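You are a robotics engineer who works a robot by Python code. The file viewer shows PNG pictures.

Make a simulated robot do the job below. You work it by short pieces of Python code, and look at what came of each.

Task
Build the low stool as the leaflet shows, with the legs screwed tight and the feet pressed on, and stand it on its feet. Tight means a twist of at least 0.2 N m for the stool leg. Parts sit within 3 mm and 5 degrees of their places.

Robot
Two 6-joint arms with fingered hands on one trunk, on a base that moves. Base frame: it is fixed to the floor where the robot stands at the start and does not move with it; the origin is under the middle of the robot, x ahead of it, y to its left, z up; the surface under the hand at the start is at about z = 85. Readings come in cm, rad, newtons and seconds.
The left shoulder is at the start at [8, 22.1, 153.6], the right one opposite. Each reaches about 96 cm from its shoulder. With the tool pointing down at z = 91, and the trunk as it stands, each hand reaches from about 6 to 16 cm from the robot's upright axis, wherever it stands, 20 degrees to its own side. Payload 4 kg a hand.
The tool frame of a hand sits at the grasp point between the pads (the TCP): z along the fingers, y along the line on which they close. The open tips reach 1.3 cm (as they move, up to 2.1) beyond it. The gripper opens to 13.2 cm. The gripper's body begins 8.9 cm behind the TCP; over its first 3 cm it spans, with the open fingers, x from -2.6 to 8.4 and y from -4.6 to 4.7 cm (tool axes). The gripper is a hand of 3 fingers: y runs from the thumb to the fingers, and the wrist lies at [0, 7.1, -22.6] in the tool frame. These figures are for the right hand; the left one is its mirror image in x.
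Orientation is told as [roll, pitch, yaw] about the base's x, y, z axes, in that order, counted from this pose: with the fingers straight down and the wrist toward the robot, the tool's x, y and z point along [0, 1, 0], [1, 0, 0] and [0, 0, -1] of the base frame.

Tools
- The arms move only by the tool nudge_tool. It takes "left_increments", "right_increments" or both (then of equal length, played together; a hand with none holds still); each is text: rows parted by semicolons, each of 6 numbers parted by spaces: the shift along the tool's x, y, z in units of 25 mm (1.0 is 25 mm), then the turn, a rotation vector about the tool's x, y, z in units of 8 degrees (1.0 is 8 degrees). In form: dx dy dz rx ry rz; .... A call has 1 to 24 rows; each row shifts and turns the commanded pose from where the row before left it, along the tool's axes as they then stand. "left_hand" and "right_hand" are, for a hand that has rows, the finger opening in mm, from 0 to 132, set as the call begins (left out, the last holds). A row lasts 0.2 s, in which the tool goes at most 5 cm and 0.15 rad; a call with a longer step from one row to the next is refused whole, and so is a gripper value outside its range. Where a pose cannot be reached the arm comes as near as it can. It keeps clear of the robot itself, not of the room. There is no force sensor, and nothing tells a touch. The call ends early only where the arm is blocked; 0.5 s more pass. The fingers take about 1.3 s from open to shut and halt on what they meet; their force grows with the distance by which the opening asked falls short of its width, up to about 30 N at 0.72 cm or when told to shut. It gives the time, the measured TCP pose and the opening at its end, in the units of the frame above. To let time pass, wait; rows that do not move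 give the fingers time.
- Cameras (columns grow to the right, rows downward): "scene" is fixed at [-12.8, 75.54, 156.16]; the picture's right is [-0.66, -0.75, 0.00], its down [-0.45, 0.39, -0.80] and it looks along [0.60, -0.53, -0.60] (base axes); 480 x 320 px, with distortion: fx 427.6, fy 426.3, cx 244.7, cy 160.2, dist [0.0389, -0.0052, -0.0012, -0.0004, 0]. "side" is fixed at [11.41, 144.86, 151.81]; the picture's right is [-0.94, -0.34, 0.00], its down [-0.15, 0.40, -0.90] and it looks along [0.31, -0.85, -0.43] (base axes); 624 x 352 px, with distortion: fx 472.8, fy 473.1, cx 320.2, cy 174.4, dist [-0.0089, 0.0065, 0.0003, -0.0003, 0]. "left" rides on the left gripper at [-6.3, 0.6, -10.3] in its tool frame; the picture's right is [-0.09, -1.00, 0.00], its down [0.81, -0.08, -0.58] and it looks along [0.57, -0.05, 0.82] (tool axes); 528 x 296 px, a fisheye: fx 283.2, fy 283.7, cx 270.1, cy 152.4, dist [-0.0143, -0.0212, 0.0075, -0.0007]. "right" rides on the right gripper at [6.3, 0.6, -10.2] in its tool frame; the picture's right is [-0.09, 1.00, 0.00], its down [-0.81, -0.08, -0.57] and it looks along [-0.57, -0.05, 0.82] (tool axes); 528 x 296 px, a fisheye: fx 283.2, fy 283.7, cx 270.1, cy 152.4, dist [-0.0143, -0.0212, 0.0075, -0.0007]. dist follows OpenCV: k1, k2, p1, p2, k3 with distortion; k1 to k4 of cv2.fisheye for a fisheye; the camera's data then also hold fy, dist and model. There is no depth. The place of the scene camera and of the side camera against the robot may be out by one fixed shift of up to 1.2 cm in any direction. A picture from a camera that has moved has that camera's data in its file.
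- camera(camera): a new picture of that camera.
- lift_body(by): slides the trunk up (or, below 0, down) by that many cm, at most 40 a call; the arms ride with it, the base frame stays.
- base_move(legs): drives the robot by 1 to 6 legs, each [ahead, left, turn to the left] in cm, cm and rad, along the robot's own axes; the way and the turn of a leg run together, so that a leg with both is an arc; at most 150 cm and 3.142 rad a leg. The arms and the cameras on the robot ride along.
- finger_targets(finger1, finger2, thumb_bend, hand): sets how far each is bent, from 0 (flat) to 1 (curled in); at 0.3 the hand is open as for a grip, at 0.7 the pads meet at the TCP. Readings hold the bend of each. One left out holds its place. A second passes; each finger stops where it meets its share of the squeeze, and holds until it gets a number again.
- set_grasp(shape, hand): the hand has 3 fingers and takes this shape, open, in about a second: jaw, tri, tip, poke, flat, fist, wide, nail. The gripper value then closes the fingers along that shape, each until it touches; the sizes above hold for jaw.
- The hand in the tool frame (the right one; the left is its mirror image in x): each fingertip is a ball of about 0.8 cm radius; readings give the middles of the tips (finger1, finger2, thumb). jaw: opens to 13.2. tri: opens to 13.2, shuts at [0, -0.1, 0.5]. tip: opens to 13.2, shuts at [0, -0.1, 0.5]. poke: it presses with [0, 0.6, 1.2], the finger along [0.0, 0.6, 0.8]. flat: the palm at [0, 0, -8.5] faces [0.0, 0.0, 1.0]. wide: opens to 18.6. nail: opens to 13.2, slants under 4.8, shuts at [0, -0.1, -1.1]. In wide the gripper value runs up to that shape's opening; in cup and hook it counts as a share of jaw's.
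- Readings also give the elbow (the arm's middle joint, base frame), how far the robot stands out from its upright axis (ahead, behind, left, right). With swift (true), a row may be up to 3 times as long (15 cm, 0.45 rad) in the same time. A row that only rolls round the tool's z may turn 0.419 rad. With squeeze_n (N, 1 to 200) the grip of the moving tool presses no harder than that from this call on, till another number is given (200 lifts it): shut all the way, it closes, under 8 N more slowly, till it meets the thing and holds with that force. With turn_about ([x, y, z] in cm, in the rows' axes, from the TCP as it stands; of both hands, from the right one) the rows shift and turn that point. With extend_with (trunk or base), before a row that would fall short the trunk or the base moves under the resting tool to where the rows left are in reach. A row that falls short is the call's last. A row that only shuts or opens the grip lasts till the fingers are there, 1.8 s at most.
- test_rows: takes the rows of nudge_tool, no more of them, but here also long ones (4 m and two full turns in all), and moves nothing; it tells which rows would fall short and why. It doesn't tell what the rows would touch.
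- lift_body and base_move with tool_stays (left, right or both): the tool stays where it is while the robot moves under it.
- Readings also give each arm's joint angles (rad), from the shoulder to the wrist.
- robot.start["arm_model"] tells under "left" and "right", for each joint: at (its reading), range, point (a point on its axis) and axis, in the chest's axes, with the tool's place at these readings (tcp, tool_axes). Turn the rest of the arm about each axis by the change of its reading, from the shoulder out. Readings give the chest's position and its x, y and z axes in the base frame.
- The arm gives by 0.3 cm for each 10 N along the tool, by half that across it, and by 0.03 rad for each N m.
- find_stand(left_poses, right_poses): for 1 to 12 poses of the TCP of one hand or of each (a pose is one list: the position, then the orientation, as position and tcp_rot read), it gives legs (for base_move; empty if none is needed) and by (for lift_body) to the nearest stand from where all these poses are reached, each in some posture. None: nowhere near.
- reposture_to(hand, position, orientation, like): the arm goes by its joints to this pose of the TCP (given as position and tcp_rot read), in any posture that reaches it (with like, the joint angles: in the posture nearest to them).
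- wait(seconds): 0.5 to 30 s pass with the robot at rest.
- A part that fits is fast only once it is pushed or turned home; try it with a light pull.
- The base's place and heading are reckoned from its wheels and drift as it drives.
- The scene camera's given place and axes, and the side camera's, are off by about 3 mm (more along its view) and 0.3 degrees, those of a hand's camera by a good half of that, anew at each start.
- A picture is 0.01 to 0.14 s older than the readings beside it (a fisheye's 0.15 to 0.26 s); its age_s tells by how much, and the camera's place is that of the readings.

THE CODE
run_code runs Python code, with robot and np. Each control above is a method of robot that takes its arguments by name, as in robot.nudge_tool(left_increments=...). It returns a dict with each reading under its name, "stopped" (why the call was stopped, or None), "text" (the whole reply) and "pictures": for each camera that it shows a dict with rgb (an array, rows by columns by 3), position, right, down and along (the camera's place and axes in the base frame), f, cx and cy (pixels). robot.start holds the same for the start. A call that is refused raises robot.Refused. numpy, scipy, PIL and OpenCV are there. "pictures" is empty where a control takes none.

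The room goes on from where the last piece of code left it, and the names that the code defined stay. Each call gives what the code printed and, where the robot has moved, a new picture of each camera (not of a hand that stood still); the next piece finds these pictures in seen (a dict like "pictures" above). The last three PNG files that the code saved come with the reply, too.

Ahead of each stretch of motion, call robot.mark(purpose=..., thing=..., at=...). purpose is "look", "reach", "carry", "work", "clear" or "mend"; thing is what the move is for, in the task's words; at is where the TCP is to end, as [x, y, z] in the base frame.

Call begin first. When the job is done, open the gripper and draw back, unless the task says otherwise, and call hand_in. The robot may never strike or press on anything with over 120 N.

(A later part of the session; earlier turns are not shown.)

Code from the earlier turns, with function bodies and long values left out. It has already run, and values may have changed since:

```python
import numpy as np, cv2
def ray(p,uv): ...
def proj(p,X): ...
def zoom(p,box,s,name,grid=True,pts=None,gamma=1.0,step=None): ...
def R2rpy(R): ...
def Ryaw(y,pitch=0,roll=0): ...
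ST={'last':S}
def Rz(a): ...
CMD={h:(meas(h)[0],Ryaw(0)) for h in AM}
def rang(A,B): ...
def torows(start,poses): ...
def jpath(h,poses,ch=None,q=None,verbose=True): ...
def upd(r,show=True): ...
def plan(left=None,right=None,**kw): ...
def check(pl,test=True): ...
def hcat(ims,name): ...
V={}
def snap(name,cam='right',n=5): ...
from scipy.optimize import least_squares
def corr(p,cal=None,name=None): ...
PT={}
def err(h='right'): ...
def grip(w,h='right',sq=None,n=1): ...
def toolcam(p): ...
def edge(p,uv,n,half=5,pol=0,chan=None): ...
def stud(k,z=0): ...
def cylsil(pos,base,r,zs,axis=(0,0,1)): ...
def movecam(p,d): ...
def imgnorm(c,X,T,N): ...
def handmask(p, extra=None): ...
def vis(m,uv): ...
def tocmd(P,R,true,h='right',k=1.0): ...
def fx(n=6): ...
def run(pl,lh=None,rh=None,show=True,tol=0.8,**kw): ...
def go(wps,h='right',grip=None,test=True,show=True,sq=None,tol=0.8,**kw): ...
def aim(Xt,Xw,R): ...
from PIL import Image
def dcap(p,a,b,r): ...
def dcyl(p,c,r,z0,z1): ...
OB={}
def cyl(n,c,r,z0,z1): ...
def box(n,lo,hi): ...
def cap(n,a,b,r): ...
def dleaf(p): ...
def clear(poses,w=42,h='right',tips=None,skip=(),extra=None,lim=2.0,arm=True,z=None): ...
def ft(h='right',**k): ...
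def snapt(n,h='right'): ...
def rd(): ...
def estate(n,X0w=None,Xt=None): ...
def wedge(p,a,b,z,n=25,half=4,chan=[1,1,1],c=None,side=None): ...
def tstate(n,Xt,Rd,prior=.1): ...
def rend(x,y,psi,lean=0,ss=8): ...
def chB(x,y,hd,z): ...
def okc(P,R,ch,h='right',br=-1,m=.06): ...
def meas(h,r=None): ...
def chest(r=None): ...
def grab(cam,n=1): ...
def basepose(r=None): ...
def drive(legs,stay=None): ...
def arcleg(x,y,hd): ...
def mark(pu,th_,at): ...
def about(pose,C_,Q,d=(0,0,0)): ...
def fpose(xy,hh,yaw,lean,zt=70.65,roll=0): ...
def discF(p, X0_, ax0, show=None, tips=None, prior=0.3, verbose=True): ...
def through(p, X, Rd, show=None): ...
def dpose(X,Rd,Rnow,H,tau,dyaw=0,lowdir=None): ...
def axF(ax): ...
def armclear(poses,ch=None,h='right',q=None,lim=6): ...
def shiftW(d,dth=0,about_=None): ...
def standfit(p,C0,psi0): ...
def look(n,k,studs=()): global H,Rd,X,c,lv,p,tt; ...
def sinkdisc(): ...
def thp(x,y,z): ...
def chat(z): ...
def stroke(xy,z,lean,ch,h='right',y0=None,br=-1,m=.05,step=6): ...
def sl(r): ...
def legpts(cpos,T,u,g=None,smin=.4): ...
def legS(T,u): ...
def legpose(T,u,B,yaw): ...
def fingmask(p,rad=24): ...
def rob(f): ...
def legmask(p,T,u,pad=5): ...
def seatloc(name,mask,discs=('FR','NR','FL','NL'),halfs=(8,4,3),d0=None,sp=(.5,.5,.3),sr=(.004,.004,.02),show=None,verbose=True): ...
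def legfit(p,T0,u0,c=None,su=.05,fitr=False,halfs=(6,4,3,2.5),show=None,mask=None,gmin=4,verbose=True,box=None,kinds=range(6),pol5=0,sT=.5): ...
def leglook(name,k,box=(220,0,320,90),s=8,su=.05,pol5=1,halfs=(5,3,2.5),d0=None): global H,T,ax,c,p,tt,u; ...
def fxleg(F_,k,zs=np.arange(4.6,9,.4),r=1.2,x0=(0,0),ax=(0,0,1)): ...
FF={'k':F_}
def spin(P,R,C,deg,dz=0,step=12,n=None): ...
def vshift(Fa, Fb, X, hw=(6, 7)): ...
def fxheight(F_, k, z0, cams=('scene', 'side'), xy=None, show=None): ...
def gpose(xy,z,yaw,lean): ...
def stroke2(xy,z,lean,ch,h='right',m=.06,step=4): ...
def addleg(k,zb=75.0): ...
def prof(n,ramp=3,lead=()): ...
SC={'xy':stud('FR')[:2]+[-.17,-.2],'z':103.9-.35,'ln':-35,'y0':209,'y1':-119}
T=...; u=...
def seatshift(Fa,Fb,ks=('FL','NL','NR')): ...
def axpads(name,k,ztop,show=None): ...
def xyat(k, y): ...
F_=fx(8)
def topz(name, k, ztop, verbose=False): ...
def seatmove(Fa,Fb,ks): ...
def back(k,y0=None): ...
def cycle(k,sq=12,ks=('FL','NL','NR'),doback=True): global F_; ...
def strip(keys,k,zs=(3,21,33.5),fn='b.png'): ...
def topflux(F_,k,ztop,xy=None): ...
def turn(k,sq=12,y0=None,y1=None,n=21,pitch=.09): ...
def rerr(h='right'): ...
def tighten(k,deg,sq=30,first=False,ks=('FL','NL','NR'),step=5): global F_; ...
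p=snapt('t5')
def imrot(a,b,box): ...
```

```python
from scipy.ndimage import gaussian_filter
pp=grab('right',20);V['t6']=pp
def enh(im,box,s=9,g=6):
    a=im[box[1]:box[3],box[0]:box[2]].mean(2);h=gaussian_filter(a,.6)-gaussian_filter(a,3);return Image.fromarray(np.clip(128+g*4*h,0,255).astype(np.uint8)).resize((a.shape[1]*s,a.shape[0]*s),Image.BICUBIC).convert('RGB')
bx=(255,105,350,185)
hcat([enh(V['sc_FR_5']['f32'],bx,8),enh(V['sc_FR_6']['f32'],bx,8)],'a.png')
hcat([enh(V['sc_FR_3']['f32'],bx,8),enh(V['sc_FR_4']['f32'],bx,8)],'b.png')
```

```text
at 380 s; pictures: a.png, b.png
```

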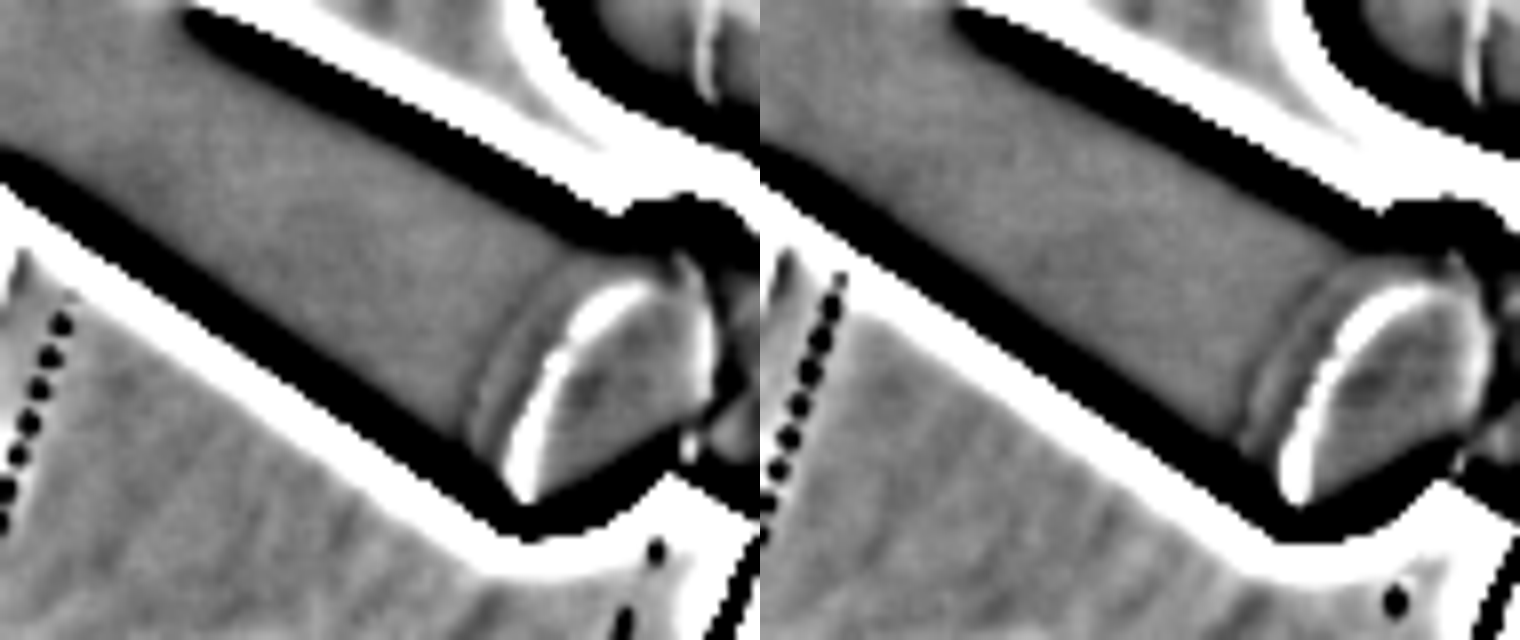

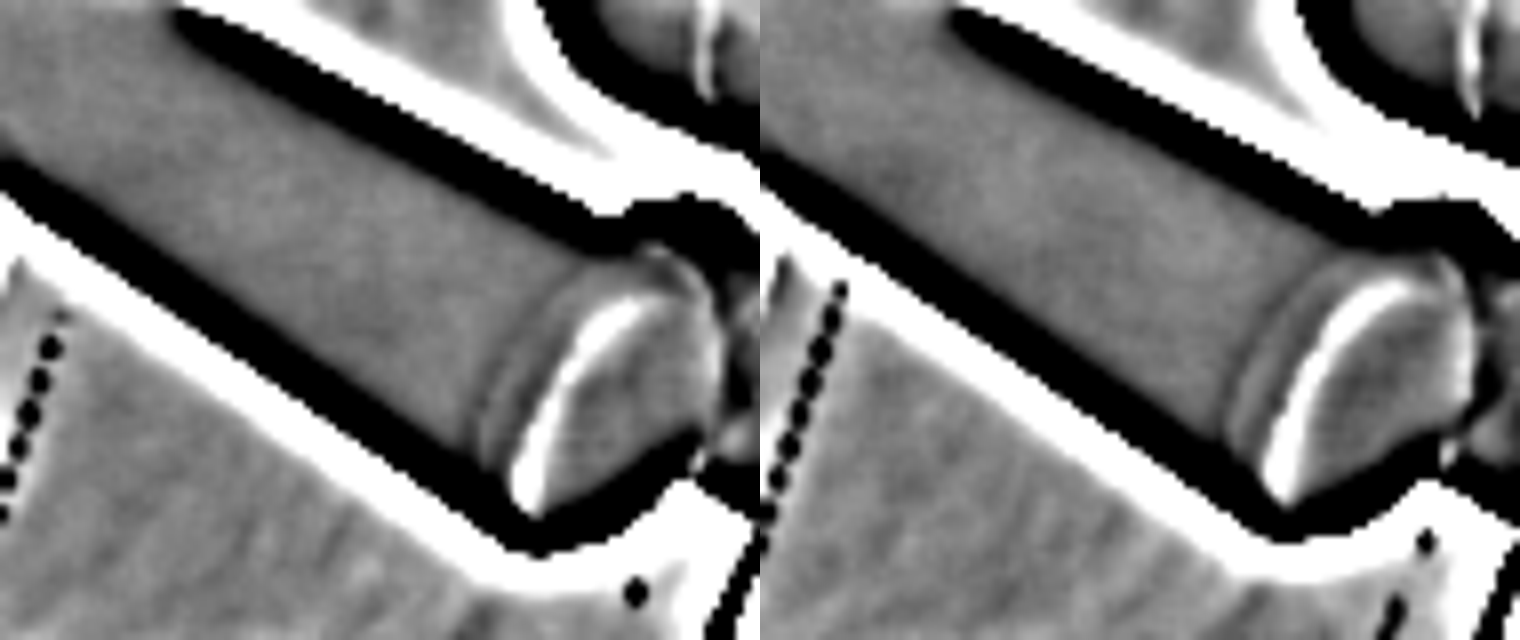

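```python
for n in ('l1m','l1o','l1p','l1n','l1q','sc_FR_3','sc_FR_6','t1','t2','t3','t4','t5'):
    p=V[n];P,R=p['tcp']
    T_=R.T@(np.r_[stud('FR')[:2]-[.2,.2],106.4]-P);u_=R.T@[0,0,-1.]
    c,tt=seatloc(n,legmask(p,T_,u_,pad=9),discs=(),verbose=False);print(n,'yaw %.0f'%np.degrees(R2rpy(R)[2]),'d',np.round(p['d'][:3],2),np.round(np.degrees(p['d'][3:]),2),'age',p.get('age_s'))
```

```text
l1m yaw 111 d [ 0.03  0.05 -0.19] [-0.01 -0.15  0.19] age 0.157
l1o yaw 45 d [ 0.01  0.1  -0.09] [-0.03  0.    0.03] age 0.153
l1p yaw -120 d [ 0.07  0.1  -0.2 ] [ 0.03  0.03 -0.04] age 0.185
l1n yaw -151 d [ 0.27 -0.02 -0.05] [ 0.03  0.07 -0.16] age 0.155
l1q yaw -151 d [ 0.29  0.01 -0.01] [ 0.1   0.03 -0.25] age 0.184
sc_FR_3 yaw -151 d [ 0.27  0.25 -0.13] [ 0.05 -0.    0.04] age 0.157
sc_FR_6 yaw -151 d [ 0.2   0.21 -0.06] [-0.02  0.05 -0.58] age 0.181
t1 yaw -169 d [ 0.34  0.19 -0.04] [ 0.03 -0.08  0.39] age 0.164
t2 yaw 141 d [0.23 0.02 0.02] [ 0.   -0.03  0.45] age 0.162
t3 yaw 34 d [0.08 0.29 0.03] [ 0.02 -0.01  0.34] age 0.16
t4 yaw -21 d [-0.11  0.25  0.05] [-0.03  0.08  1.02] age 0.176
t5 yaw -21 d [ 0.17  0.25 -0.01] [-0.02  0.01  0.43] age 0.185
at 380 s; pictures: none, as the robot has not moved
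```

```python
def yawnow(n,k,z=106.3,nn=10):
    p=snap(n,'right',nn);p['tips']=ST['last']['right_fingertips'];P,R=p['tcp'];T_=R.T@(np.r_[stud(k)[:2]-[.2,.2],z]-P);u_=R.T@[0,0,-1.]
    c,tt=seatloc(n,legmask(p,T_,u_,pad=9),discs=(),verbose=False);print(n,'true',np.round(tt[0],2),np.round(np.degrees(R2rpy(tt[1])),2),'read',np.round(P,2),np.round(np.degrees(R2rpy(R)),2))
def rotbetween(a,b):
    # rotation of the camera between two pictures, from far features
    A=V[a]['f32'].mean(2);B_=V[b]['f32'].mean(2);m=(255*((handmask(V[a])|handmask(V[b])|fingmask(V[a],30)|fingmask(V[b],30))==0)).astype(np.uint8)
    A8,B8=[np.clip(x,0,255).astype(np.uint8) for x in (A,B_)];pts=cv2.goodFeaturesToTrack(A8,300,.01,5,mask=m);q,ok,e=cv2.calcOpticalFlowPyrLK(A8,B8,pts,None,winSize=(13,13));k=ok[:,0]==1;pa,pb=pts[k,0].astype(float),q[k,0].astype(float)
    c=corr(V[a]);d=ray(c,pa);t=np.where(d[:,2]<-.2,(71-c['position'][2])/np.minimum(d[:,2],-.2),120);X=c['position']+d*t[:,None];on=(X[:,0]>34)&(X[:,0]<105)&(X[:,1]>-30)&(X[:,1]<44)&(d[:,2]<-.2)
    t=np.where(on,t,np.minimum(-c['position'][2]/np.minimum(d[:,2],-.2),150));X=c['position']+d*t[:,None]
    s=least_squares(lambda x:np.r_[rob(((proj(movecam(c,x),X)-pb)/.2).ravel()),x[:3]/.3],np.zeros(6));print('moved',np.round(s.x[:3],2),'turned',np.round(np.degrees(s.x[3:]),2),'n',k.sum())
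yawnow('t7','FR')
mark('clear','first leg',CMD['right'][0])
grip(42,sq=30,n=2)
yawnow('t8','FR');rotbetween('t7','t8');rotbetween('t4','t7')
F_=fx(8);FF['t8']=F_;print(topflux(F_,'FR',106.2))
```

```text
t7 true [ 60.94  15.06 103.56] [  0.03 -35.03 -20.76] read [ 60.9   14.87 103.61] [ -0.06 -35.01 -21.11]
right [ 60.882  14.807 103.45 ] [ -0.057 -35.122 -21.393] err [-0.123  0.098  0.49 ] [-0.088 -0.097 -0.426] w 4.3 chestz 158.13 t 381.7
tips [[1.2, 2.94, 0.48], [-1.16, 2.91, 0.54], [0.02, -2.98, 0.37]] bend [0.57, 0.57, 0.57]
t8 true [ 61.05  14.99 103.51] [  0.   -35.13 -20.95] read [ 60.88  14.81 103.45] [ -0.06 -35.12 -21.39]
moved [ 0.09 -0.1  -0.03] turned [-0.   -0.14 -0.2 ] n 163
moved [ 0.02  0.02 -0.03] turned [-0.01 -0.47 -0.58] n 201
[106.039, 106.822]
at 382 s; pictures: scene, right, side
```

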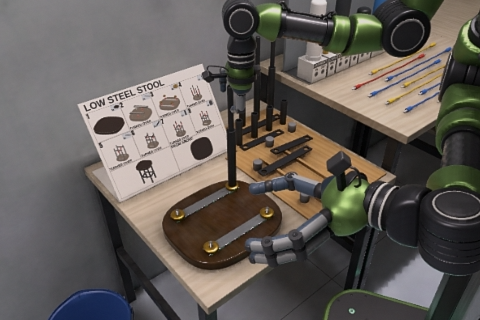

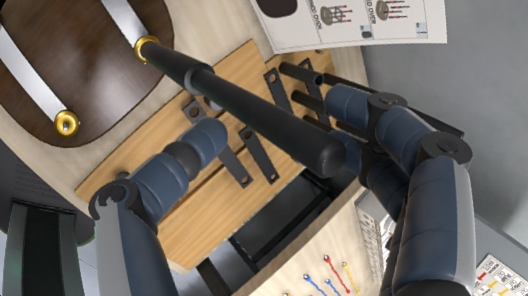

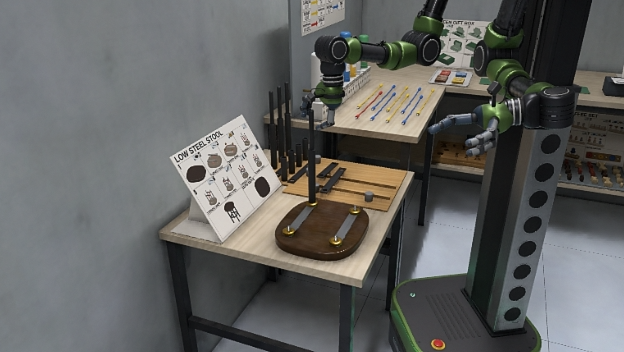

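```python
SC['y']=-21;z0=SC['z'];z1=101.8
path=[]
for s in prof(15,2):
    y=-21+(200+21)*s;f=np.clip((s-.55)/.45,0,1);f=f*f*(3-2*f)
    path.append(gpose(xyat('FR',y),z0+(z1-z0)*f,y,-35+33*f))
jpath('right',path);OB.pop('TFR');cyl('TFR',stud('FR')[:2]-[.2,.2],.8,93,106.25-.45);clear(path,w=42,lim=3)
mark('work','first leg, tightened',path[-1][0])
run({'right':path},swift=True,tol=1.5);SC.update(y=200,z=z1,ln=-2)
A=axpads('u0','FR',106.3,'a.png');F_=fx(8);FF['u0']=F_;print(topflux(F_,'FR',106.2))
```

```text
right n 15 min margin 0.12 maxstep 0.36 bad [] qend [-0.32   0.186  0.     1.58  -0.315 -1.182 -2.624]
clear: [('TFR', (0.77, 7, (1.2, 3.0, 0.5)))]
right [ 61.562  14.679 102.73 ] [  -0.286   -2.005 -160.565] err [-0.176  0.04   0.492] [ 0.268  0.102 -0.575] w 4.21 chestz 158.02 t 385.3
axis at pads [0.07 0.29 0.45] depth 4.07 axis w [-0. -0.] axis in cmd frame - stud [-0.19 -0.25 28.95] tips [[1.24, 2.9, 0.5], [-1.16, 2.91, 0.54], [0.02, -2.98, 0.37]]
[106.237, 106.278]
at 385 s; pictures: scene, right, side, a.png
```

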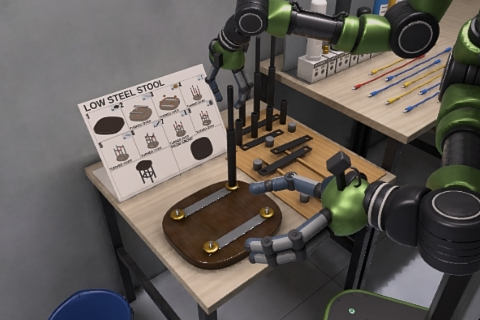

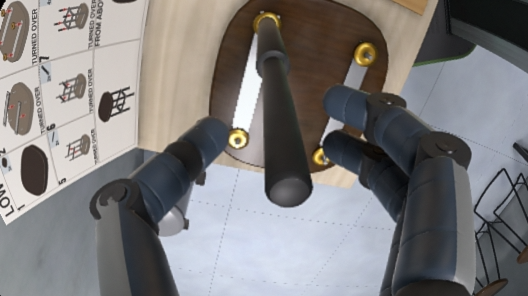

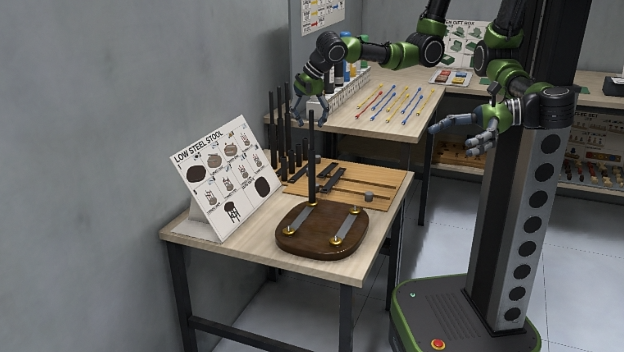

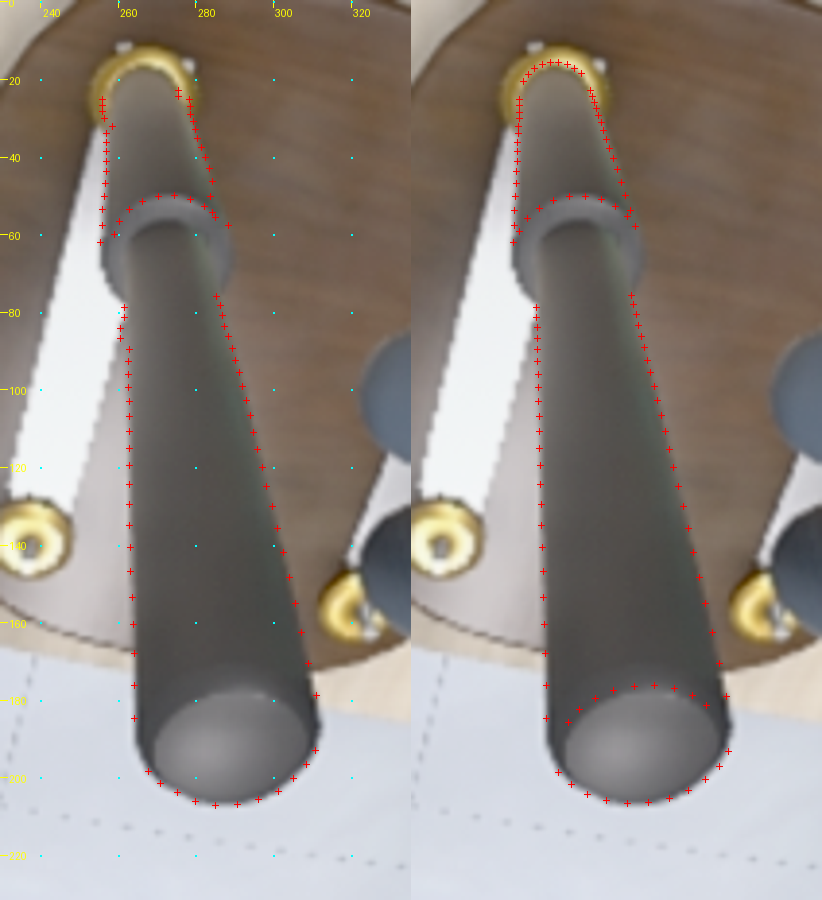

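```python
print(rerr())
grip(0,sq=200)
print(rerr())
tighten('FR',20,step=4)
p=snapt('u1');yawnow('u1','FR')
```

```text
[ 0.27  0.1  -0.57]
right [ 61.562  14.689 102.75 ] [  -0.115   -2.12  -160.507] err [-0.176  0.05   0.512] [ 0.067  0.152 -0.511] w 0.71 chestz 158.02 t 387.3
tips [[1.15, 1.36, 0.48], [-1.21, 0.93, 0.65], [0.03, -1.32, 0.45]] bend [0.67, 0.69, 0.67]
[ 0.07  0.15 -0.51]
yaw 180 err [0.06 0.19 0.4 ] [-0.   -0.05 -0.11] tips [[1.16, 1.16, 0.34], [-1.14, 0.19, 0.15], [-0.05, -0.94, 0.14]] w 0.65 bend [0.68, 0.73, 0.68] seat px [[0.03, -0.0], [0.02, 0.0], [-0.01, 0.0], [-0.0, 0.0], [0.01, 0.0], [0.01, -0.0]]
u1 true [ 62.1   14.75 102.59] [  -0.18   -1.92 -179.71] read [ 61.84  14.7  102.64] [  0.    -1.95 179.89]
at 389 s; pictures: scene, right, side
```

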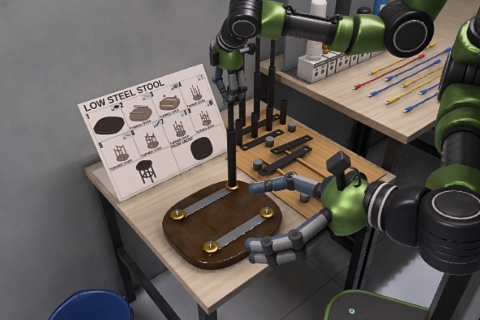

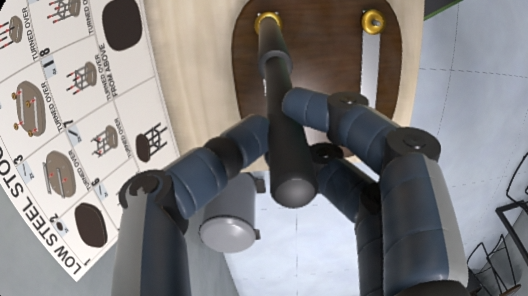

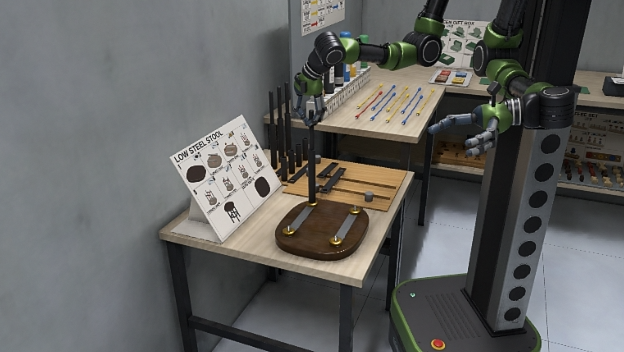

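```python
print(rerr(),ST['last']['right_joint angles'])
mark('clear','first leg',CMD['right'][0])
grip(42,n=2);print(rerr(),ST['last']['right_joint angles'])
yawnow('u2','FR');rotbetween('u1','u2')
hcat([enh(V[n]['f32'],(250,150,325,225),10,g=3) for n in ('u0','u1')],'a.png')
```

```text
[-0.   -0.05 -0.11] [-0.36, 0.213, 0.0, 1.564, -0.506, -1.34, -2.257]
right [ 61.623  14.509 102.79 ] [ -0.057  -2.063 179.428] err [-0.156 -0.005  0.552] [ 0.058  0.062 -0.574] w 4.38 chestz 158.06 t 390.4
tips [[1.24, 2.84, 0.52], [-1.17, 3.07, 0.44], [-0.01, -3.05, 0.37]] bend [0.57, 0.57, 0.57]
[ 0.06  0.06 -0.57] [-0.361, 0.213, 0.0, 1.566, -0.51, -1.349, -2.253]
u2 true [ 61.99  14.71 102.7 ] [ -0.01  -2.   179.78] read [ 61.62  14.51 102.79] [ -0.06  -2.06 179.43]
moved [-0.21 -0.12  0.11] turned [-0.01  0.04 -0.5 ] n 236
at 390 s; pictures: scene, right, side, a.png
```

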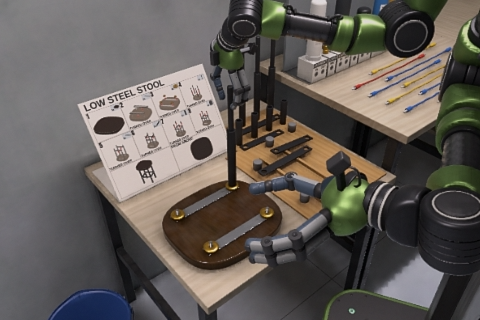

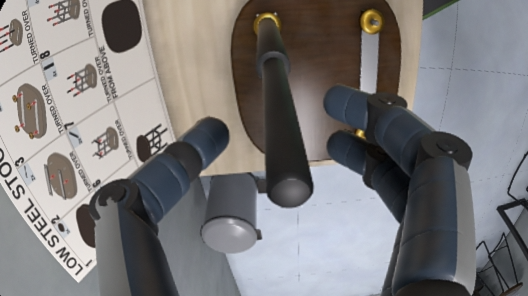

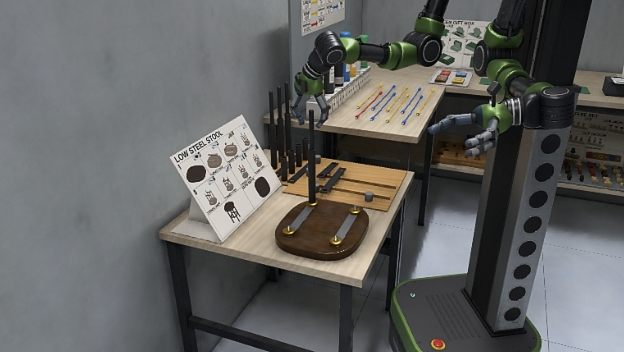

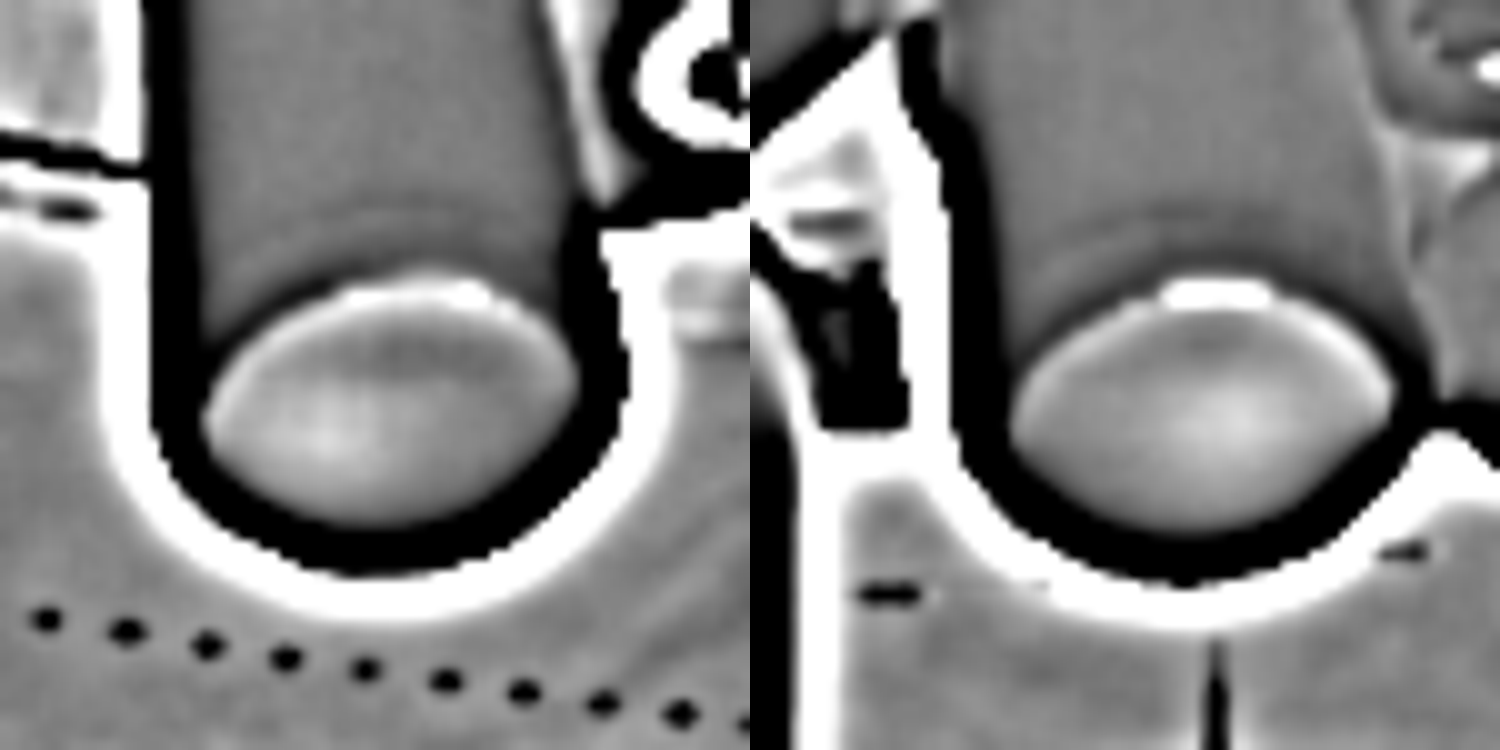

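```python
OB.pop('TFR');OB.pop('LFR')
def addleg(k,zb=74.4):
    xy=stud(k)[:2];cyl('L'+k,xy,1.2,zb-1,zb+18.9);cyl('T'+k,xy,.8,zb+18.9,zb+31.85)
addleg('FR')
GK=np.array([0,.1,.45])
def kpose(xy,z,yaw,roll,lean=0):
    R=Rz(yaw)@Ryaw(0,lean,0)@Ryaw(0,0,roll);return aim(GK,(xy[0],xy[1],z),R),R
ch=chest()
for k in ('FR','FL','NL','NR'):
  for roll in (-45,-60,-75,60,75):
    ok=[y for y in range(0,360,10) if okc(*kpose(stud(k),90.5,y,roll),chat(158 if k!='FL' else 153),m=.1) is not None]
    print(k,roll,ok)
```

```text
FR -45 []
FR -60 []
FR -75 []
FR 60 []
FR 75 []
FL -45 []
FL -60 []
FL -75 []
FL 60 []
FL 75 []
NL -45 []
NL -60 []
NL -75 []
NL 60 []
NL 75 []
NR -45 []
NR -60 []
NR -75 []
NR 60 []
NR 75 []
at 390 s; pictures: none, as the robot has not moved
```

```python
def kpose(xy,z,yaw,roll,lean=0):
    R=Ryaw(yaw,lean,roll);return aim(GK,(xy[0],xy[1],z),R),R
def rng(l):
    o=[];s=None
    for a,b in zip(l,l[1:]+[None]):
        s=a if s is None else s
        if b is None or b-a>10:o.append((s,a));s=None
    return o
for k in ('FR','FL','NL','NR'):
  for roll in (-45,-60,-75,60,75):
    print(k,roll,[(cz,rng([y for y in range(0,360,10) if okc(*kpose(stud(k),90.5,y,roll),chat(cz),m=.1) is not None])) for cz in (158,153,145)])
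```

```text
FR -45 [(158, [(80, 180), (200, 230)]), (153, [(80, 190), (210, 250)]), (145, [(100, 190), (230, 270)])]
FR -60 [(158, [(100, 210)]), (153, [(80, 170), (190, 230)]), (145, [(90, 180), (220, 250)])]
FR -75 [(158, [(110, 150), (180, 190)]), (153, [(100, 210)]), (145, [(90, 230)])]
FR 60 [(158, [(240, 270), (290, 350)]), (153, [(0, 10), (220, 260), (280, 350)]), (145, [(200, 230), (270, 350)])]
FR 75 [(158, [(260, 270), (290, 340)]), (153, [(240, 350)]), (145, [(0, 0), (220, 350)])]
FL -45 [(158, [(150, 190)]), (153, [(130, 210)]), (145, [(110, 200), (230, 230)])]
FL -60 [(158, [(160, 170)]), (153, [(130, 200)]), (145, [(110, 190), (220, 220)])]
FL -75 [(158, []), (153, [(150, 170)]), (145, [(120, 170), (190, 210)])]
FL 60 [(158, [(300, 320)]), (153, [(270, 340)]), (145, [(0, 0), (250, 260), (280, 350)])]
FL 75 [(158, []), (153, [(300, 330)]), (145, [(270, 350)])]
NL -45 [(158, [(130, 200), (220, 230)]), (153, [(120, 210), (240, 250)]), (145, [(110, 220), (250, 270)])]
NL -60 [(158, [(140, 220)]), (153, [(120, 190), (210, 230)]), (145, [(110, 210), (240, 250)])]
NL -75 [(158, [(160, 180)]), (153, [(140, 180), (200, 210)]), (145, [(120, 240)])]
NL 60 [(158, [(0, 0), (280, 350)]), (153, [(0, 10), (270, 280), (300, 350)]), (145, [(0, 30), (250, 260), (290, 350)])]
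NL 75 [(158, [(320, 340)]), (153, [(0, 0), (280, 300), (320, 350)]), (145, [(0, 20), (260, 350)])]
NR -45 [(158, [(100, 190), (220, 280)]), (153, [(110, 200), (230, 300)]), (145, [(120, 200), (240, 300)])]
NR -60 [(158, [(90, 170), (190, 250)]), (153, [(110, 180), (200, 270)]), (145, [(120, 190), (230, 300)])]
NR -75 [(158, [(110, 170), (190, 230)]), (153, [(110, 170), (190, 240)]), (145, [(120, 270)])]
NR 60 [(158, [(0, 30), (230, 350)]), (153, [(0, 10), (210, 280), (300, 350)]), (145, [(0, 0), (180, 240), (290, 350)])]
NR 75 [(158, [(0, 10), (250, 290), (310, 350)]), (153, [(0, 10), (240, 290), (310, 350)]), (145, [(0, 0), (210, 350)])]
at 390 s; pictures: none, as the robot has not moved
```

```python
def slide(k,z0,z1,y0,y1,r0,r1,l0=0,n=10,off=(-.2,-.2)):
    out=[]
    for s in prof(n,2):
        f=min(1,s*1.5);g=s**1.6
        out.append(kpose(stud(k)[:2]+off,z0+(z1-z0)*g,y0+(y1-y0)*s,r0+(r1-r0)*f,l0*(1-f)))
    return out
path=slide('FR',101.8,90.3,180,165,0,-58,-2,n=11)
print(np.degrees(max(rang(a[1],b[1]) for a,b in zip(path,path[1:]))))
jpath('right',path);clear([(a+[.2,.2,.45],b) for a,b in path],w=50,lim=4);armclear(path,lim=10)
q=jpath('right',path,verbose=False)[0][-1];jpath('right',[kpose(stud('FR')[:2],90.3,y,-58) for y in range(165,120,-5)],q=q)
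for a,b in path: clear([(a+[.2,.2,.45],b)],w=50,lim=4)
print(robot.test_rows(right_increments=torows(CMD['right'],path))['text'][:300])
```

```text
9.85748216425296
right n 11 min margin 0.71 maxstep 0.75 bad [] qend [-0.135 -0.077  0.     1.208 -1.72  -0.111 -0.182]
clear: [('LFR', (1.25, 8, (1.2, 3.4, 0.5))), ('TFR', (1.65, 6, (1.2, 3.4, 0.5)))]
 arm: [('TFR', (7.5, 3))]
right n 9 min margin 0.89 maxstep 0.13 bad [] qend [-0.565  0.031  0.     1.09  -1.299 -1.118 -0.065]
clear: [('TFR', (1.8, 0, (0.0, -3.4, 0.4)))]
clear: [('TFR', (1.8, 0, (0.0, -3.4, 0.4)))]
clear: [('TFR', (1.79, 0, (-1.2, 3.4, 0.5)))]
clear: [('TFR', (1.76, 0, (-1.2, 3.4, 0.5)))]
clear: [('TFR', (1.73, 0, (1.2, 3.4, 0.5)))]
clear: [('TFR', (1.69, 0, (1.2, 3.4, 0.5))), ('LFR', (3.3, 0, (1.2, 3.4, 0.5)))]
clear: [('TFR', (1.65, 0, (1.2, 3.4, 0.5))), ('LFR', (1.98, 0, (1.2, 3.4, 0.5)))]
clear: [('LFR', (1.26, 0, (1.2, 3.4, 0.5))), ('TFR', (1.65, 0, (1.2, 3.4, 0.5)))]
clear: [('LFR', (1.25, 0, (1.2, 3.4, 0.5))), ('TFR', (1.67, 0, (-1.2, 3.4, 0.5)))]
clear: [('LFR', (1.25, 0, (1.2, 3.4, 0.5))), ('TFR', (1.82, 0, (-1.2, 3.4, 0.5)))]
clear: [('LFR', (1.25, 0, (1.2, 3.4, 0.5))), ('TFR', (2.11, 0, (-1.2, 3.4, 0.5)))]
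every row is in reach
right fingertips at the last pose, as now bent (base frame): [[58.8, 14.4, 89.7], [59.0, 15.7, 91.8], [64.6, 13.4, 90.8]]
at 390 s; pictures: scene, side
```

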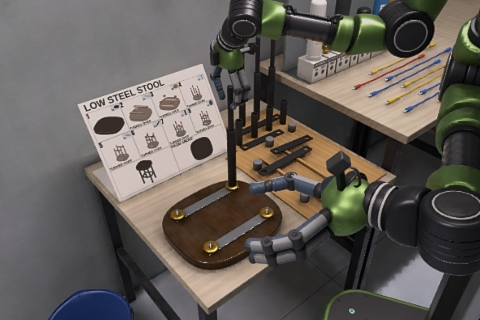

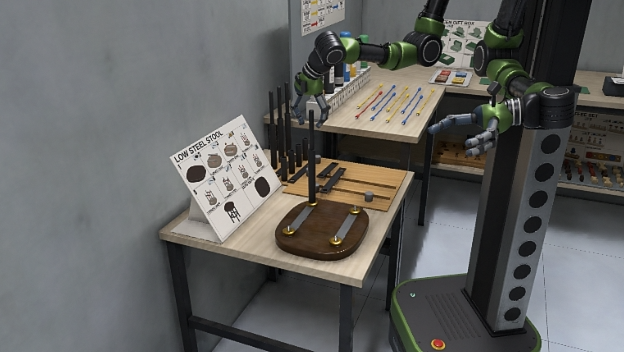

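```python
path=slide('FR',101.8,90.3,180,146,0,-58,-2,n=13)
print(np.degrees(max(rang(a[1],b[1]) for a,b in zip(path,path[1:]))))
qs,mm,mj,bad=jpath('right',path);clear([(a+[.2,.2,.45],b) for a,b in path],w=48,lim=4);armclear(path,lim=10)
assert mj<.4 and not bad
mark('reach','first leg, thick part',path[-1][0])
run({'right':path},rh=48,swift=True,tol=1.2)
def thickfit(name,k,ztop=106.25,show='a.png'):
    p=snapt(name);P,R=meas('right');c=toolcam(p);C=R.T@(np.r_[stud(k)[:2]-[.2,.2],ztop]-P);u_=R.T@[0,0,-1.];m=fingmask(p)
    e1=np.cross(u_,[0,1,0]);e1/=np.linalg.norm(e1);e2=np.cross(u_,e1);x=np.zeros(2)
    for h in (14,7,3):
        def mp(x):
            a=cylsil(c['position'],C+x[0]*e1+x[1]*e2,1.2,np.arange(13.4,27,.4),u_);b=cylsil(c['position'],C+x[0]*e1+x[1]*e2,.785,np.arange(3,11,.5),u_);return [np.r_[i,j] for i,j in zip(a,b)]
        X,TT,NN=mp(x);a,n=imgnorm(c,X,TT,NN);kk=vis(m,a)&(a[:,1]>h/2)&(a[:,1]<292);e=[edge(p,a[i],n[i],h,1) for i in range(len(a))];uv=np.array([z[0] for z in e]);kk&=np.array([z[1] for z in e])>5
        s=least_squares(lambda x:np.r_[rob((((proj(c,mp(x)[0])-uv)*n).sum(1)/(.4*h/3))[kk]),x/.6],x);x=s.x
    C=C+x[0]*e1+x[1]*e2;A=C+u_*((GK-C)@u_);print('axis nearest the grip point',np.round(A,2),'offset world',np.round(R@(A-GK),2),'in cmd frame - stud',np.round((CMD['right'][0]+CMD['right'][1]@A-stud(k))[:2],2),'n',kk.sum())
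    if show:zoom(p,(100,0,440,296),3,show,pts=np.r_[uv[kk]],gamma=.6,grid=False)
    return (CMD['right'][0]+CMD['right'][1]@A)[:2]
xyk=thickfit('k0','FR')
```

```text
8.574609297884297
right n 13 min margin 0.70 maxstep 0.44 bad [] qend [-0.362 -0.084  0.     1.215 -1.454 -0.616 -0.207]
clear: [('LFR', (1.16, 12, (1.2, 3.2, 0.5))), ('TFR', (1.56, 8, (1.2, 3.2, 0.5)))]
 arm: [('TFR', (7.5, 4))]
Traceback (most recent call last):
  File "code230", line 4, in <module>
    assert mj<.4 and not bad
           ^^^^^^^^^^^^^^^^^
AssertionError
at 390 s; pictures: none, as the robot has not moved
```

```python
def slide(k,z0,z1,y0,y1,r0,r1,l0=0,n=10,off=(-.2,-.2)):
    out=[]
    for s in prof(n,2):
        f=min(1,s*1.15);g=s**1.5;fy=1-(1-s)**2.5
        out.append(kpose(stud(k)[:2]+off,z0+(z1-z0)*g,y0+(y1-y0)*fy,r0+(r1-r0)*f,l0*(1-f)))
    return out
path=slide('FR',101.8,90.3,180,146,0,-58,-2,n=13)
qs,mm,mj,bad=jpath('right',path);o=clear([(a+[.2,.2,.45],b) for a,b in path],w=48,lim=4);armclear(path,lim=10)
assert mj<.36 and not bad and min(v[0] for v in o.values())>.9
mark('reach','first leg, thick part',path[-1][0])
run({'right':path},rh=48,swift=True,tol=1.2)
def thickfit(name,k,ztop=106.25,show='a.png'):
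    p=snapt(name);P,R=meas('right');c=toolcam(p);C=R.T@(np.r_[stud(k)[:2]-[.2,.2],ztop]-P);u_=R.T@[0,0,-1.];m=fingmask(p)
    e1=np.cross(u_,[0,1,0]);e1/=np.linalg.norm(e1);e2=np.cross(u_,e1);x=np.zeros(2)
    for h in (14,7,3):
        def mp(x):
            a=cylsil(c['position'],C+x[0]*e1+x[1]*e2,1.2,np.arange(13.4,27,.4),u_);b=cylsil(c['position'],C+x[0]*e1+x[1]*e2,.785,np.arange(3,11,.5),u_);return [np.r_[i,j] for i,j in zip(a,b)]
        X,TT,NN=mp(x);a,n=imgnorm(c,X,TT,NN);kk=vis(m,a)&(a[:,1]>h/2)&(a[:,1]<292);e=[edge(p,a[i],n[i],h,1) for i in range(len(a))];uv=np.array([z[0] for z in e]);kk&=np.array([z[1] for z in e])>5
        s=least_squares(lambda x:np.r_[rob((((proj(c,mp(x)[0])-uv)*n).sum(1)/(.4*h/3))[kk]),x/.6],x);x=s.x
    C=C+x[0]*e1+x[1]*e2;A=C+u_*((GK-C)@u_);print('axis nearest the grip point',np.round(A,2),'offset world',np.round(R@(A-GK),2),'in cmd frame - stud',np.round((CMD['right'][0]+CMD['right'][1]@A-stud(k))[:2],2),'n',kk.sum())
    if show:zoom(p,(100,0,440,296),3,show,pts=np.r_[uv[kk]],gamma=.6,grid=False)
    return (CMD['right'][0]+CMD['right'][1]@A)[:2]
xyk=thickfit('k0','FR')
```

```text
right n 13 min margin 0.68 maxstep 0.30 bad [] qend [-0.362 -0.084  0.     1.215 -1.454 -0.616 -0.207]
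clear: [('LFR', (1.16, 12, (1.2, 3.2, 0.5))), ('TFR', (1.57, 10, (-1.2, 3.2, 0.5)))]
 arm: [('TFR', (6.5, 5))]
right [61.283 14.348 91.29 ] [-58.155  -0.229 145.452] err [-0.053  0.196  0.752] [ 0.257  0.102 -0.548] w 4.84 chestz 158.07 t 393.4
axis nearest the grip point [0.1  0.16 0.29] offset world [-0.16 -0.12  0.  ] in cmd frame - stud [-0.36 -0.32] n 55
at 393 s; pictures: scene, right, side, a.png
```

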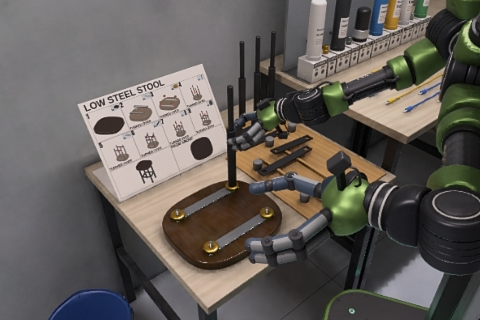

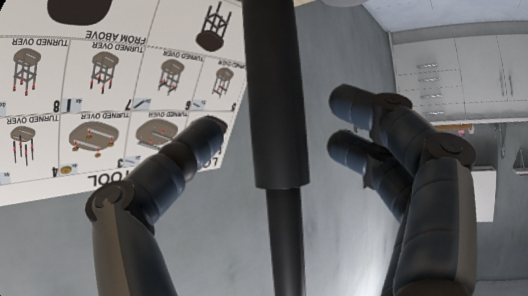

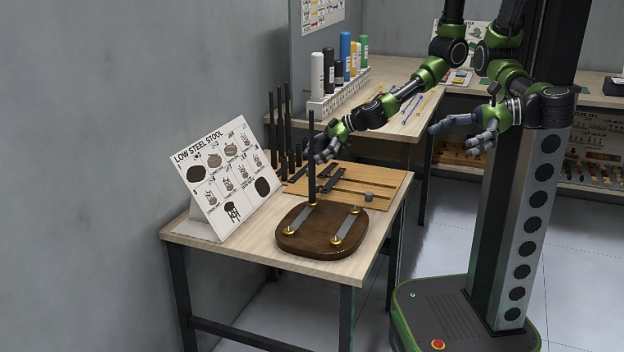

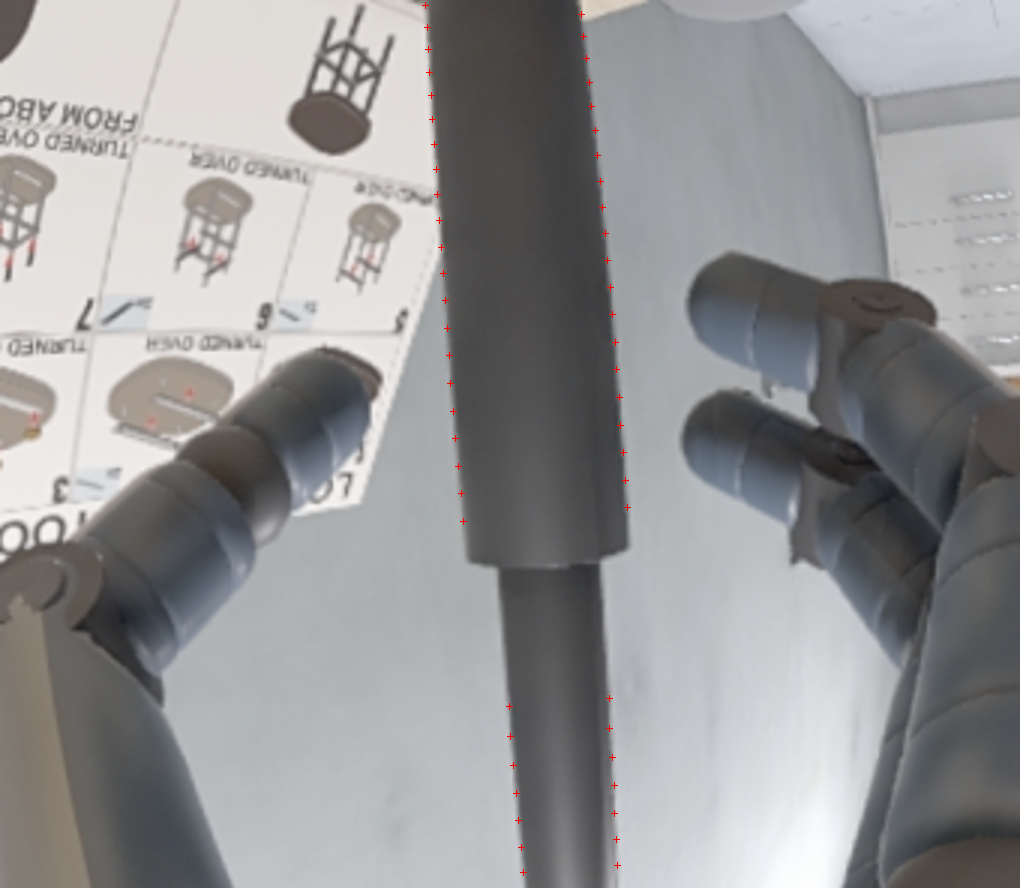

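```python
F_=fx(6);F0=F_;e0=rerr()
mark('work','first leg, tightened',CMD['right'][0])
grip(0)
P,R=CMD['right']
run({'right':spin(P,R,np.r_[xyk,90],-15,n=5)},tol=1.5)
print(e0,rerr(),ST['last']['right_fingertips']);F_=fx(6);print(seatmove(F0,F_,('FL','NL','NR')).tolist())
p=snapt('k1')
```

```text
right [61.334 14.158 91.01 ] [-57.926  -0.286 145.452] err [-0.003  0.007  0.472] [ 0.1    0.278 -0.548] w 2.21 chestz 158.07 t 395.4
tips [[1.25, 1.83, 0.35], [-1.09, 1.84, 0.36], [-0.01, -1.62, 0.23]] bend [0.64, 0.64, 0.64]
right [61.203 14.258 90.95 ] [-57.754  -0.172 131.128] err [-0.068  0.105  0.412] [-0.032  0.298  0.129] w 2.2 chestz 158.07 t 396.9
[ 0.26  0.1  -0.55] [-0.03  0.3   0.13] [[1.19, 1.71, 0.35], [-1.18, 1.71, 0.4], [-0.01, -1.67, 0.31]]
[[0.01, 0.0], [0.0, 0.01], [0.0, -0.0], [-0.0, -0.0], [0.03, -0.02], [-0.02, 0.0]]
at 397 s; pictures: scene, right, side
```

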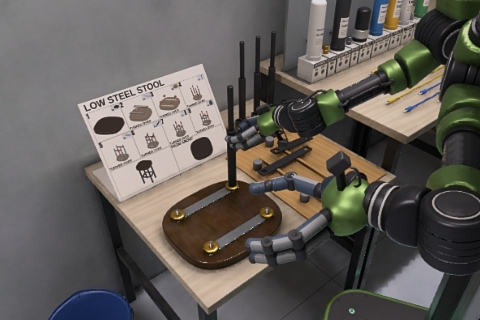

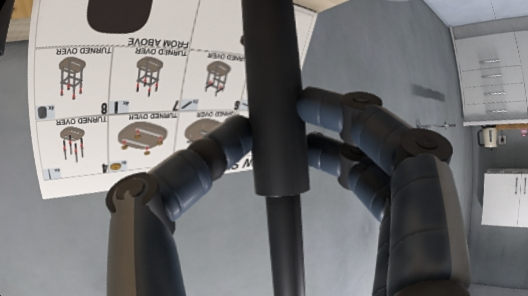

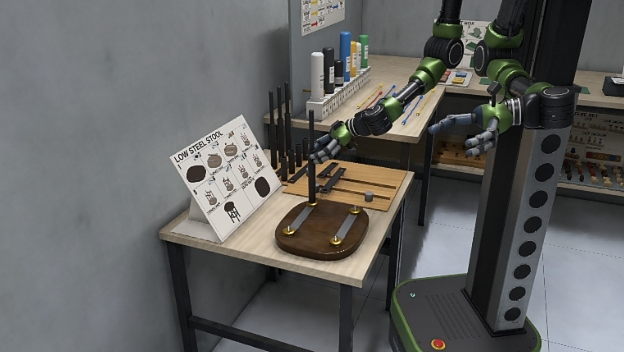

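```python
F0=F_;P,R=CMD['right']
run({'right':spin(P,R,np.r_[xyk,90],-18,n=5)},tol=1.5)
e1=rerr();print(ST['last']['right_fingertips'],ST['last']['right_joint angles']);F_=fx(6);print(seatmove(F0,F_,('FL','NL','NR')).tolist())
mark('clear','first leg',CMD['right'][0])
grip(50,n=2);print('spring-back',rerr()-e1,ST['last']['right_joint angles'])
```

```text
right [61.114 14.058 91.03 ] [-57.64   -0.057 113.195] err [-0.082 -0.118  0.492] [-0.089  0.354  0.195] w 2.19 chestz 158.17 t 398.3
[[1.19, 1.71, 0.35], [-1.18, 1.71, 0.4], [-0.01, -1.67, 0.31]] [-0.644, 0.101, 0.0, 1.03, -1.196, -1.365, 0.009]
[[-0.0, -0.0], [-0.01, 0.0], [-0.03, 0.01], [-0.01, 0.01], [0.07, 0.03], [0.01, 0.02]]
right [61.204 14.118 91.09 ] [-57.754  -0.229 112.564] err [ 0.008 -0.058  0.552] [ 0.116  0.315 -0.435] w 4.95 chestz 158.15 t 399.9
tips [[1.19, 3.13, 0.54], [-1.25, 3.18, 0.49], [0.02, -3.33, 0.37]] bend [0.55, 0.55, 0.55]
spring-back [ 0.21 -0.03 -0.63] [-0.646, 0.108, 0.0, 1.025, -1.194, -1.375, 0.016]
at 400 s; pictures: scene, right, side
```

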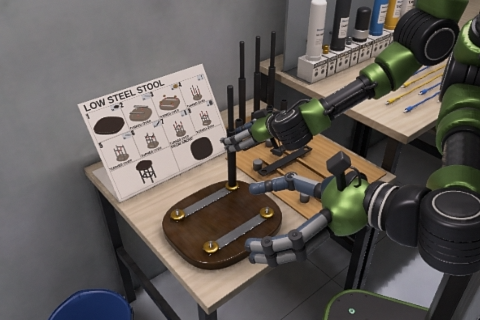

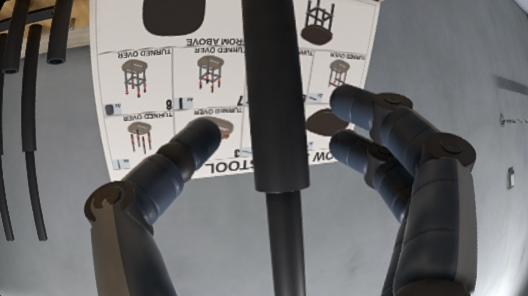

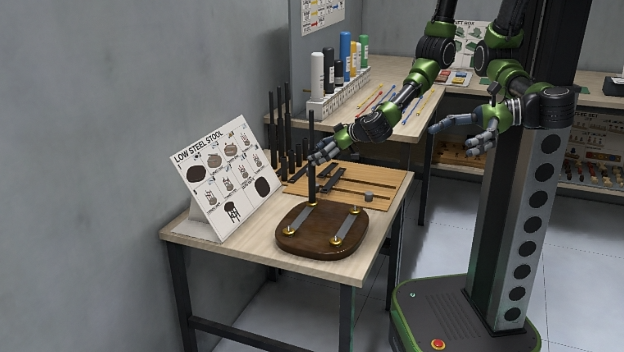

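```python
P,R=CMD['right'];Rl=Ryaw(163)
Pl=np.r_[PT['leg2'][:2]+[-.2,.4],105.2]
Rm=Ryaw(125,0,-45)
wps=[(P-R[:,2]*5.5,R,2.),(np.array([60,4,102.]),Rm,5),(Pl+[-9,3,3.5],Ryaw(158,0,-5)),(Pl,Rl)]
pl=plan(right=wps,v=4.5);print(len(pl['right']));check(pl);clear(pl['right'][1:],w=50,lim=4);armclear(pl['right'],lim=10)
clear([(Pl+[0,0,-7],Rl)],w=44,lim=5,skip=('leg2',))
```

```text
16
right n 16 min margin 0.42 maxstep 0.31 bad [] qend [ 0.327  0.542  0.     1.127 -0.35  -1.06  -2.582]
every row is in reach
right fingertips at the last pose, as now bent (base frame): [[84.9, -13.1, 105.2], [85.6, -10.8, 105.2], [91.5, -13.9, 105.3]]
clear: [('leg2', (1.97, 13, (0.0, -3.4, 0.4))), ('LFR', (2.27, 0, (-1.2, 3.4, 0.5))), ('TFR', (2.66, 0, (-1.2, 3.4, 0.5)))]
 arm: []
clear: []
at 400 s; pictures: scene, side
```

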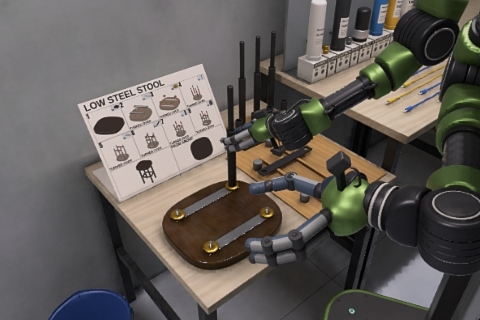

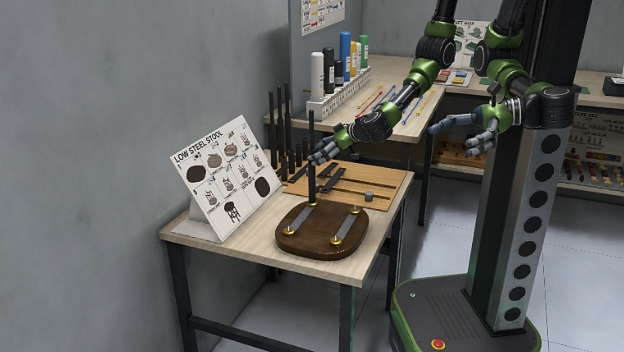

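```python
def reachleg(name,Rl,Tw):
    global T,u,p
    p=snapt(name+'a');P,R=meas('right')
    T,u=legfit(p,R.T@(Tw-P),R.T@[0,0,-1.],su=.004,halfs=(12,7,4,3,2.5),show='a.png',sT=.4);Tw=P+R@T;print('top',Tw)
    return Tw
def downleg(name,Rl,Tw):
    global T,u,p
    P,R=meas('right');Pt=Tw-Rl@np.array([-.15,.25,-4.0])
    Pc_,Rc_=tocmd(Pt,Rl,(P,R),k=.8)
    go([(Pc_+[0,0,5],Rc_,1.),(Pc_,Rc_)],v=2,v0=.8,v1=.5)
    p=snapt(name+'b');P,R=meas('right')
    T,u=legfit(p,R.T@(Tw-P),R.T@[0,0,-1.],su=.01,halfs=(8,4,3,2.5),show='a.png');A=T+u*(0.45-T[2]);print('axis at pads',A);return A
mark('reach','second leg',Pl+[0,0,-7])
go(wps,v=4.5,grip=43)
Tw=reachleg('l2',Rl,PT['leg2']+[-.3,.4,.05])
```

```text
right [ 88.324 -12.501 105.65 ] [ -0.172  -0.172 162.584] err [-0.055 -0.114  0.45 ] [ 0.215  0.113 -0.417] w 4.14 chestz 158.1 t 404.3
leg top [-0.11  0.03  3.1 ] axis [ 0.006 -0.003  1.   ] bottom [ 0.09 -0.06 34.95] sd [0.04 0.01 0.08] r 1.202 0.783 res [(46, -0.0), (30, -0.07), (11, 0.15), (9, 0.87), (9, 0.0), (9, 0.04)]
top [ 88.317 -12.379 102.553]
at 404 s; pictures: scene, right, side, a.png
```

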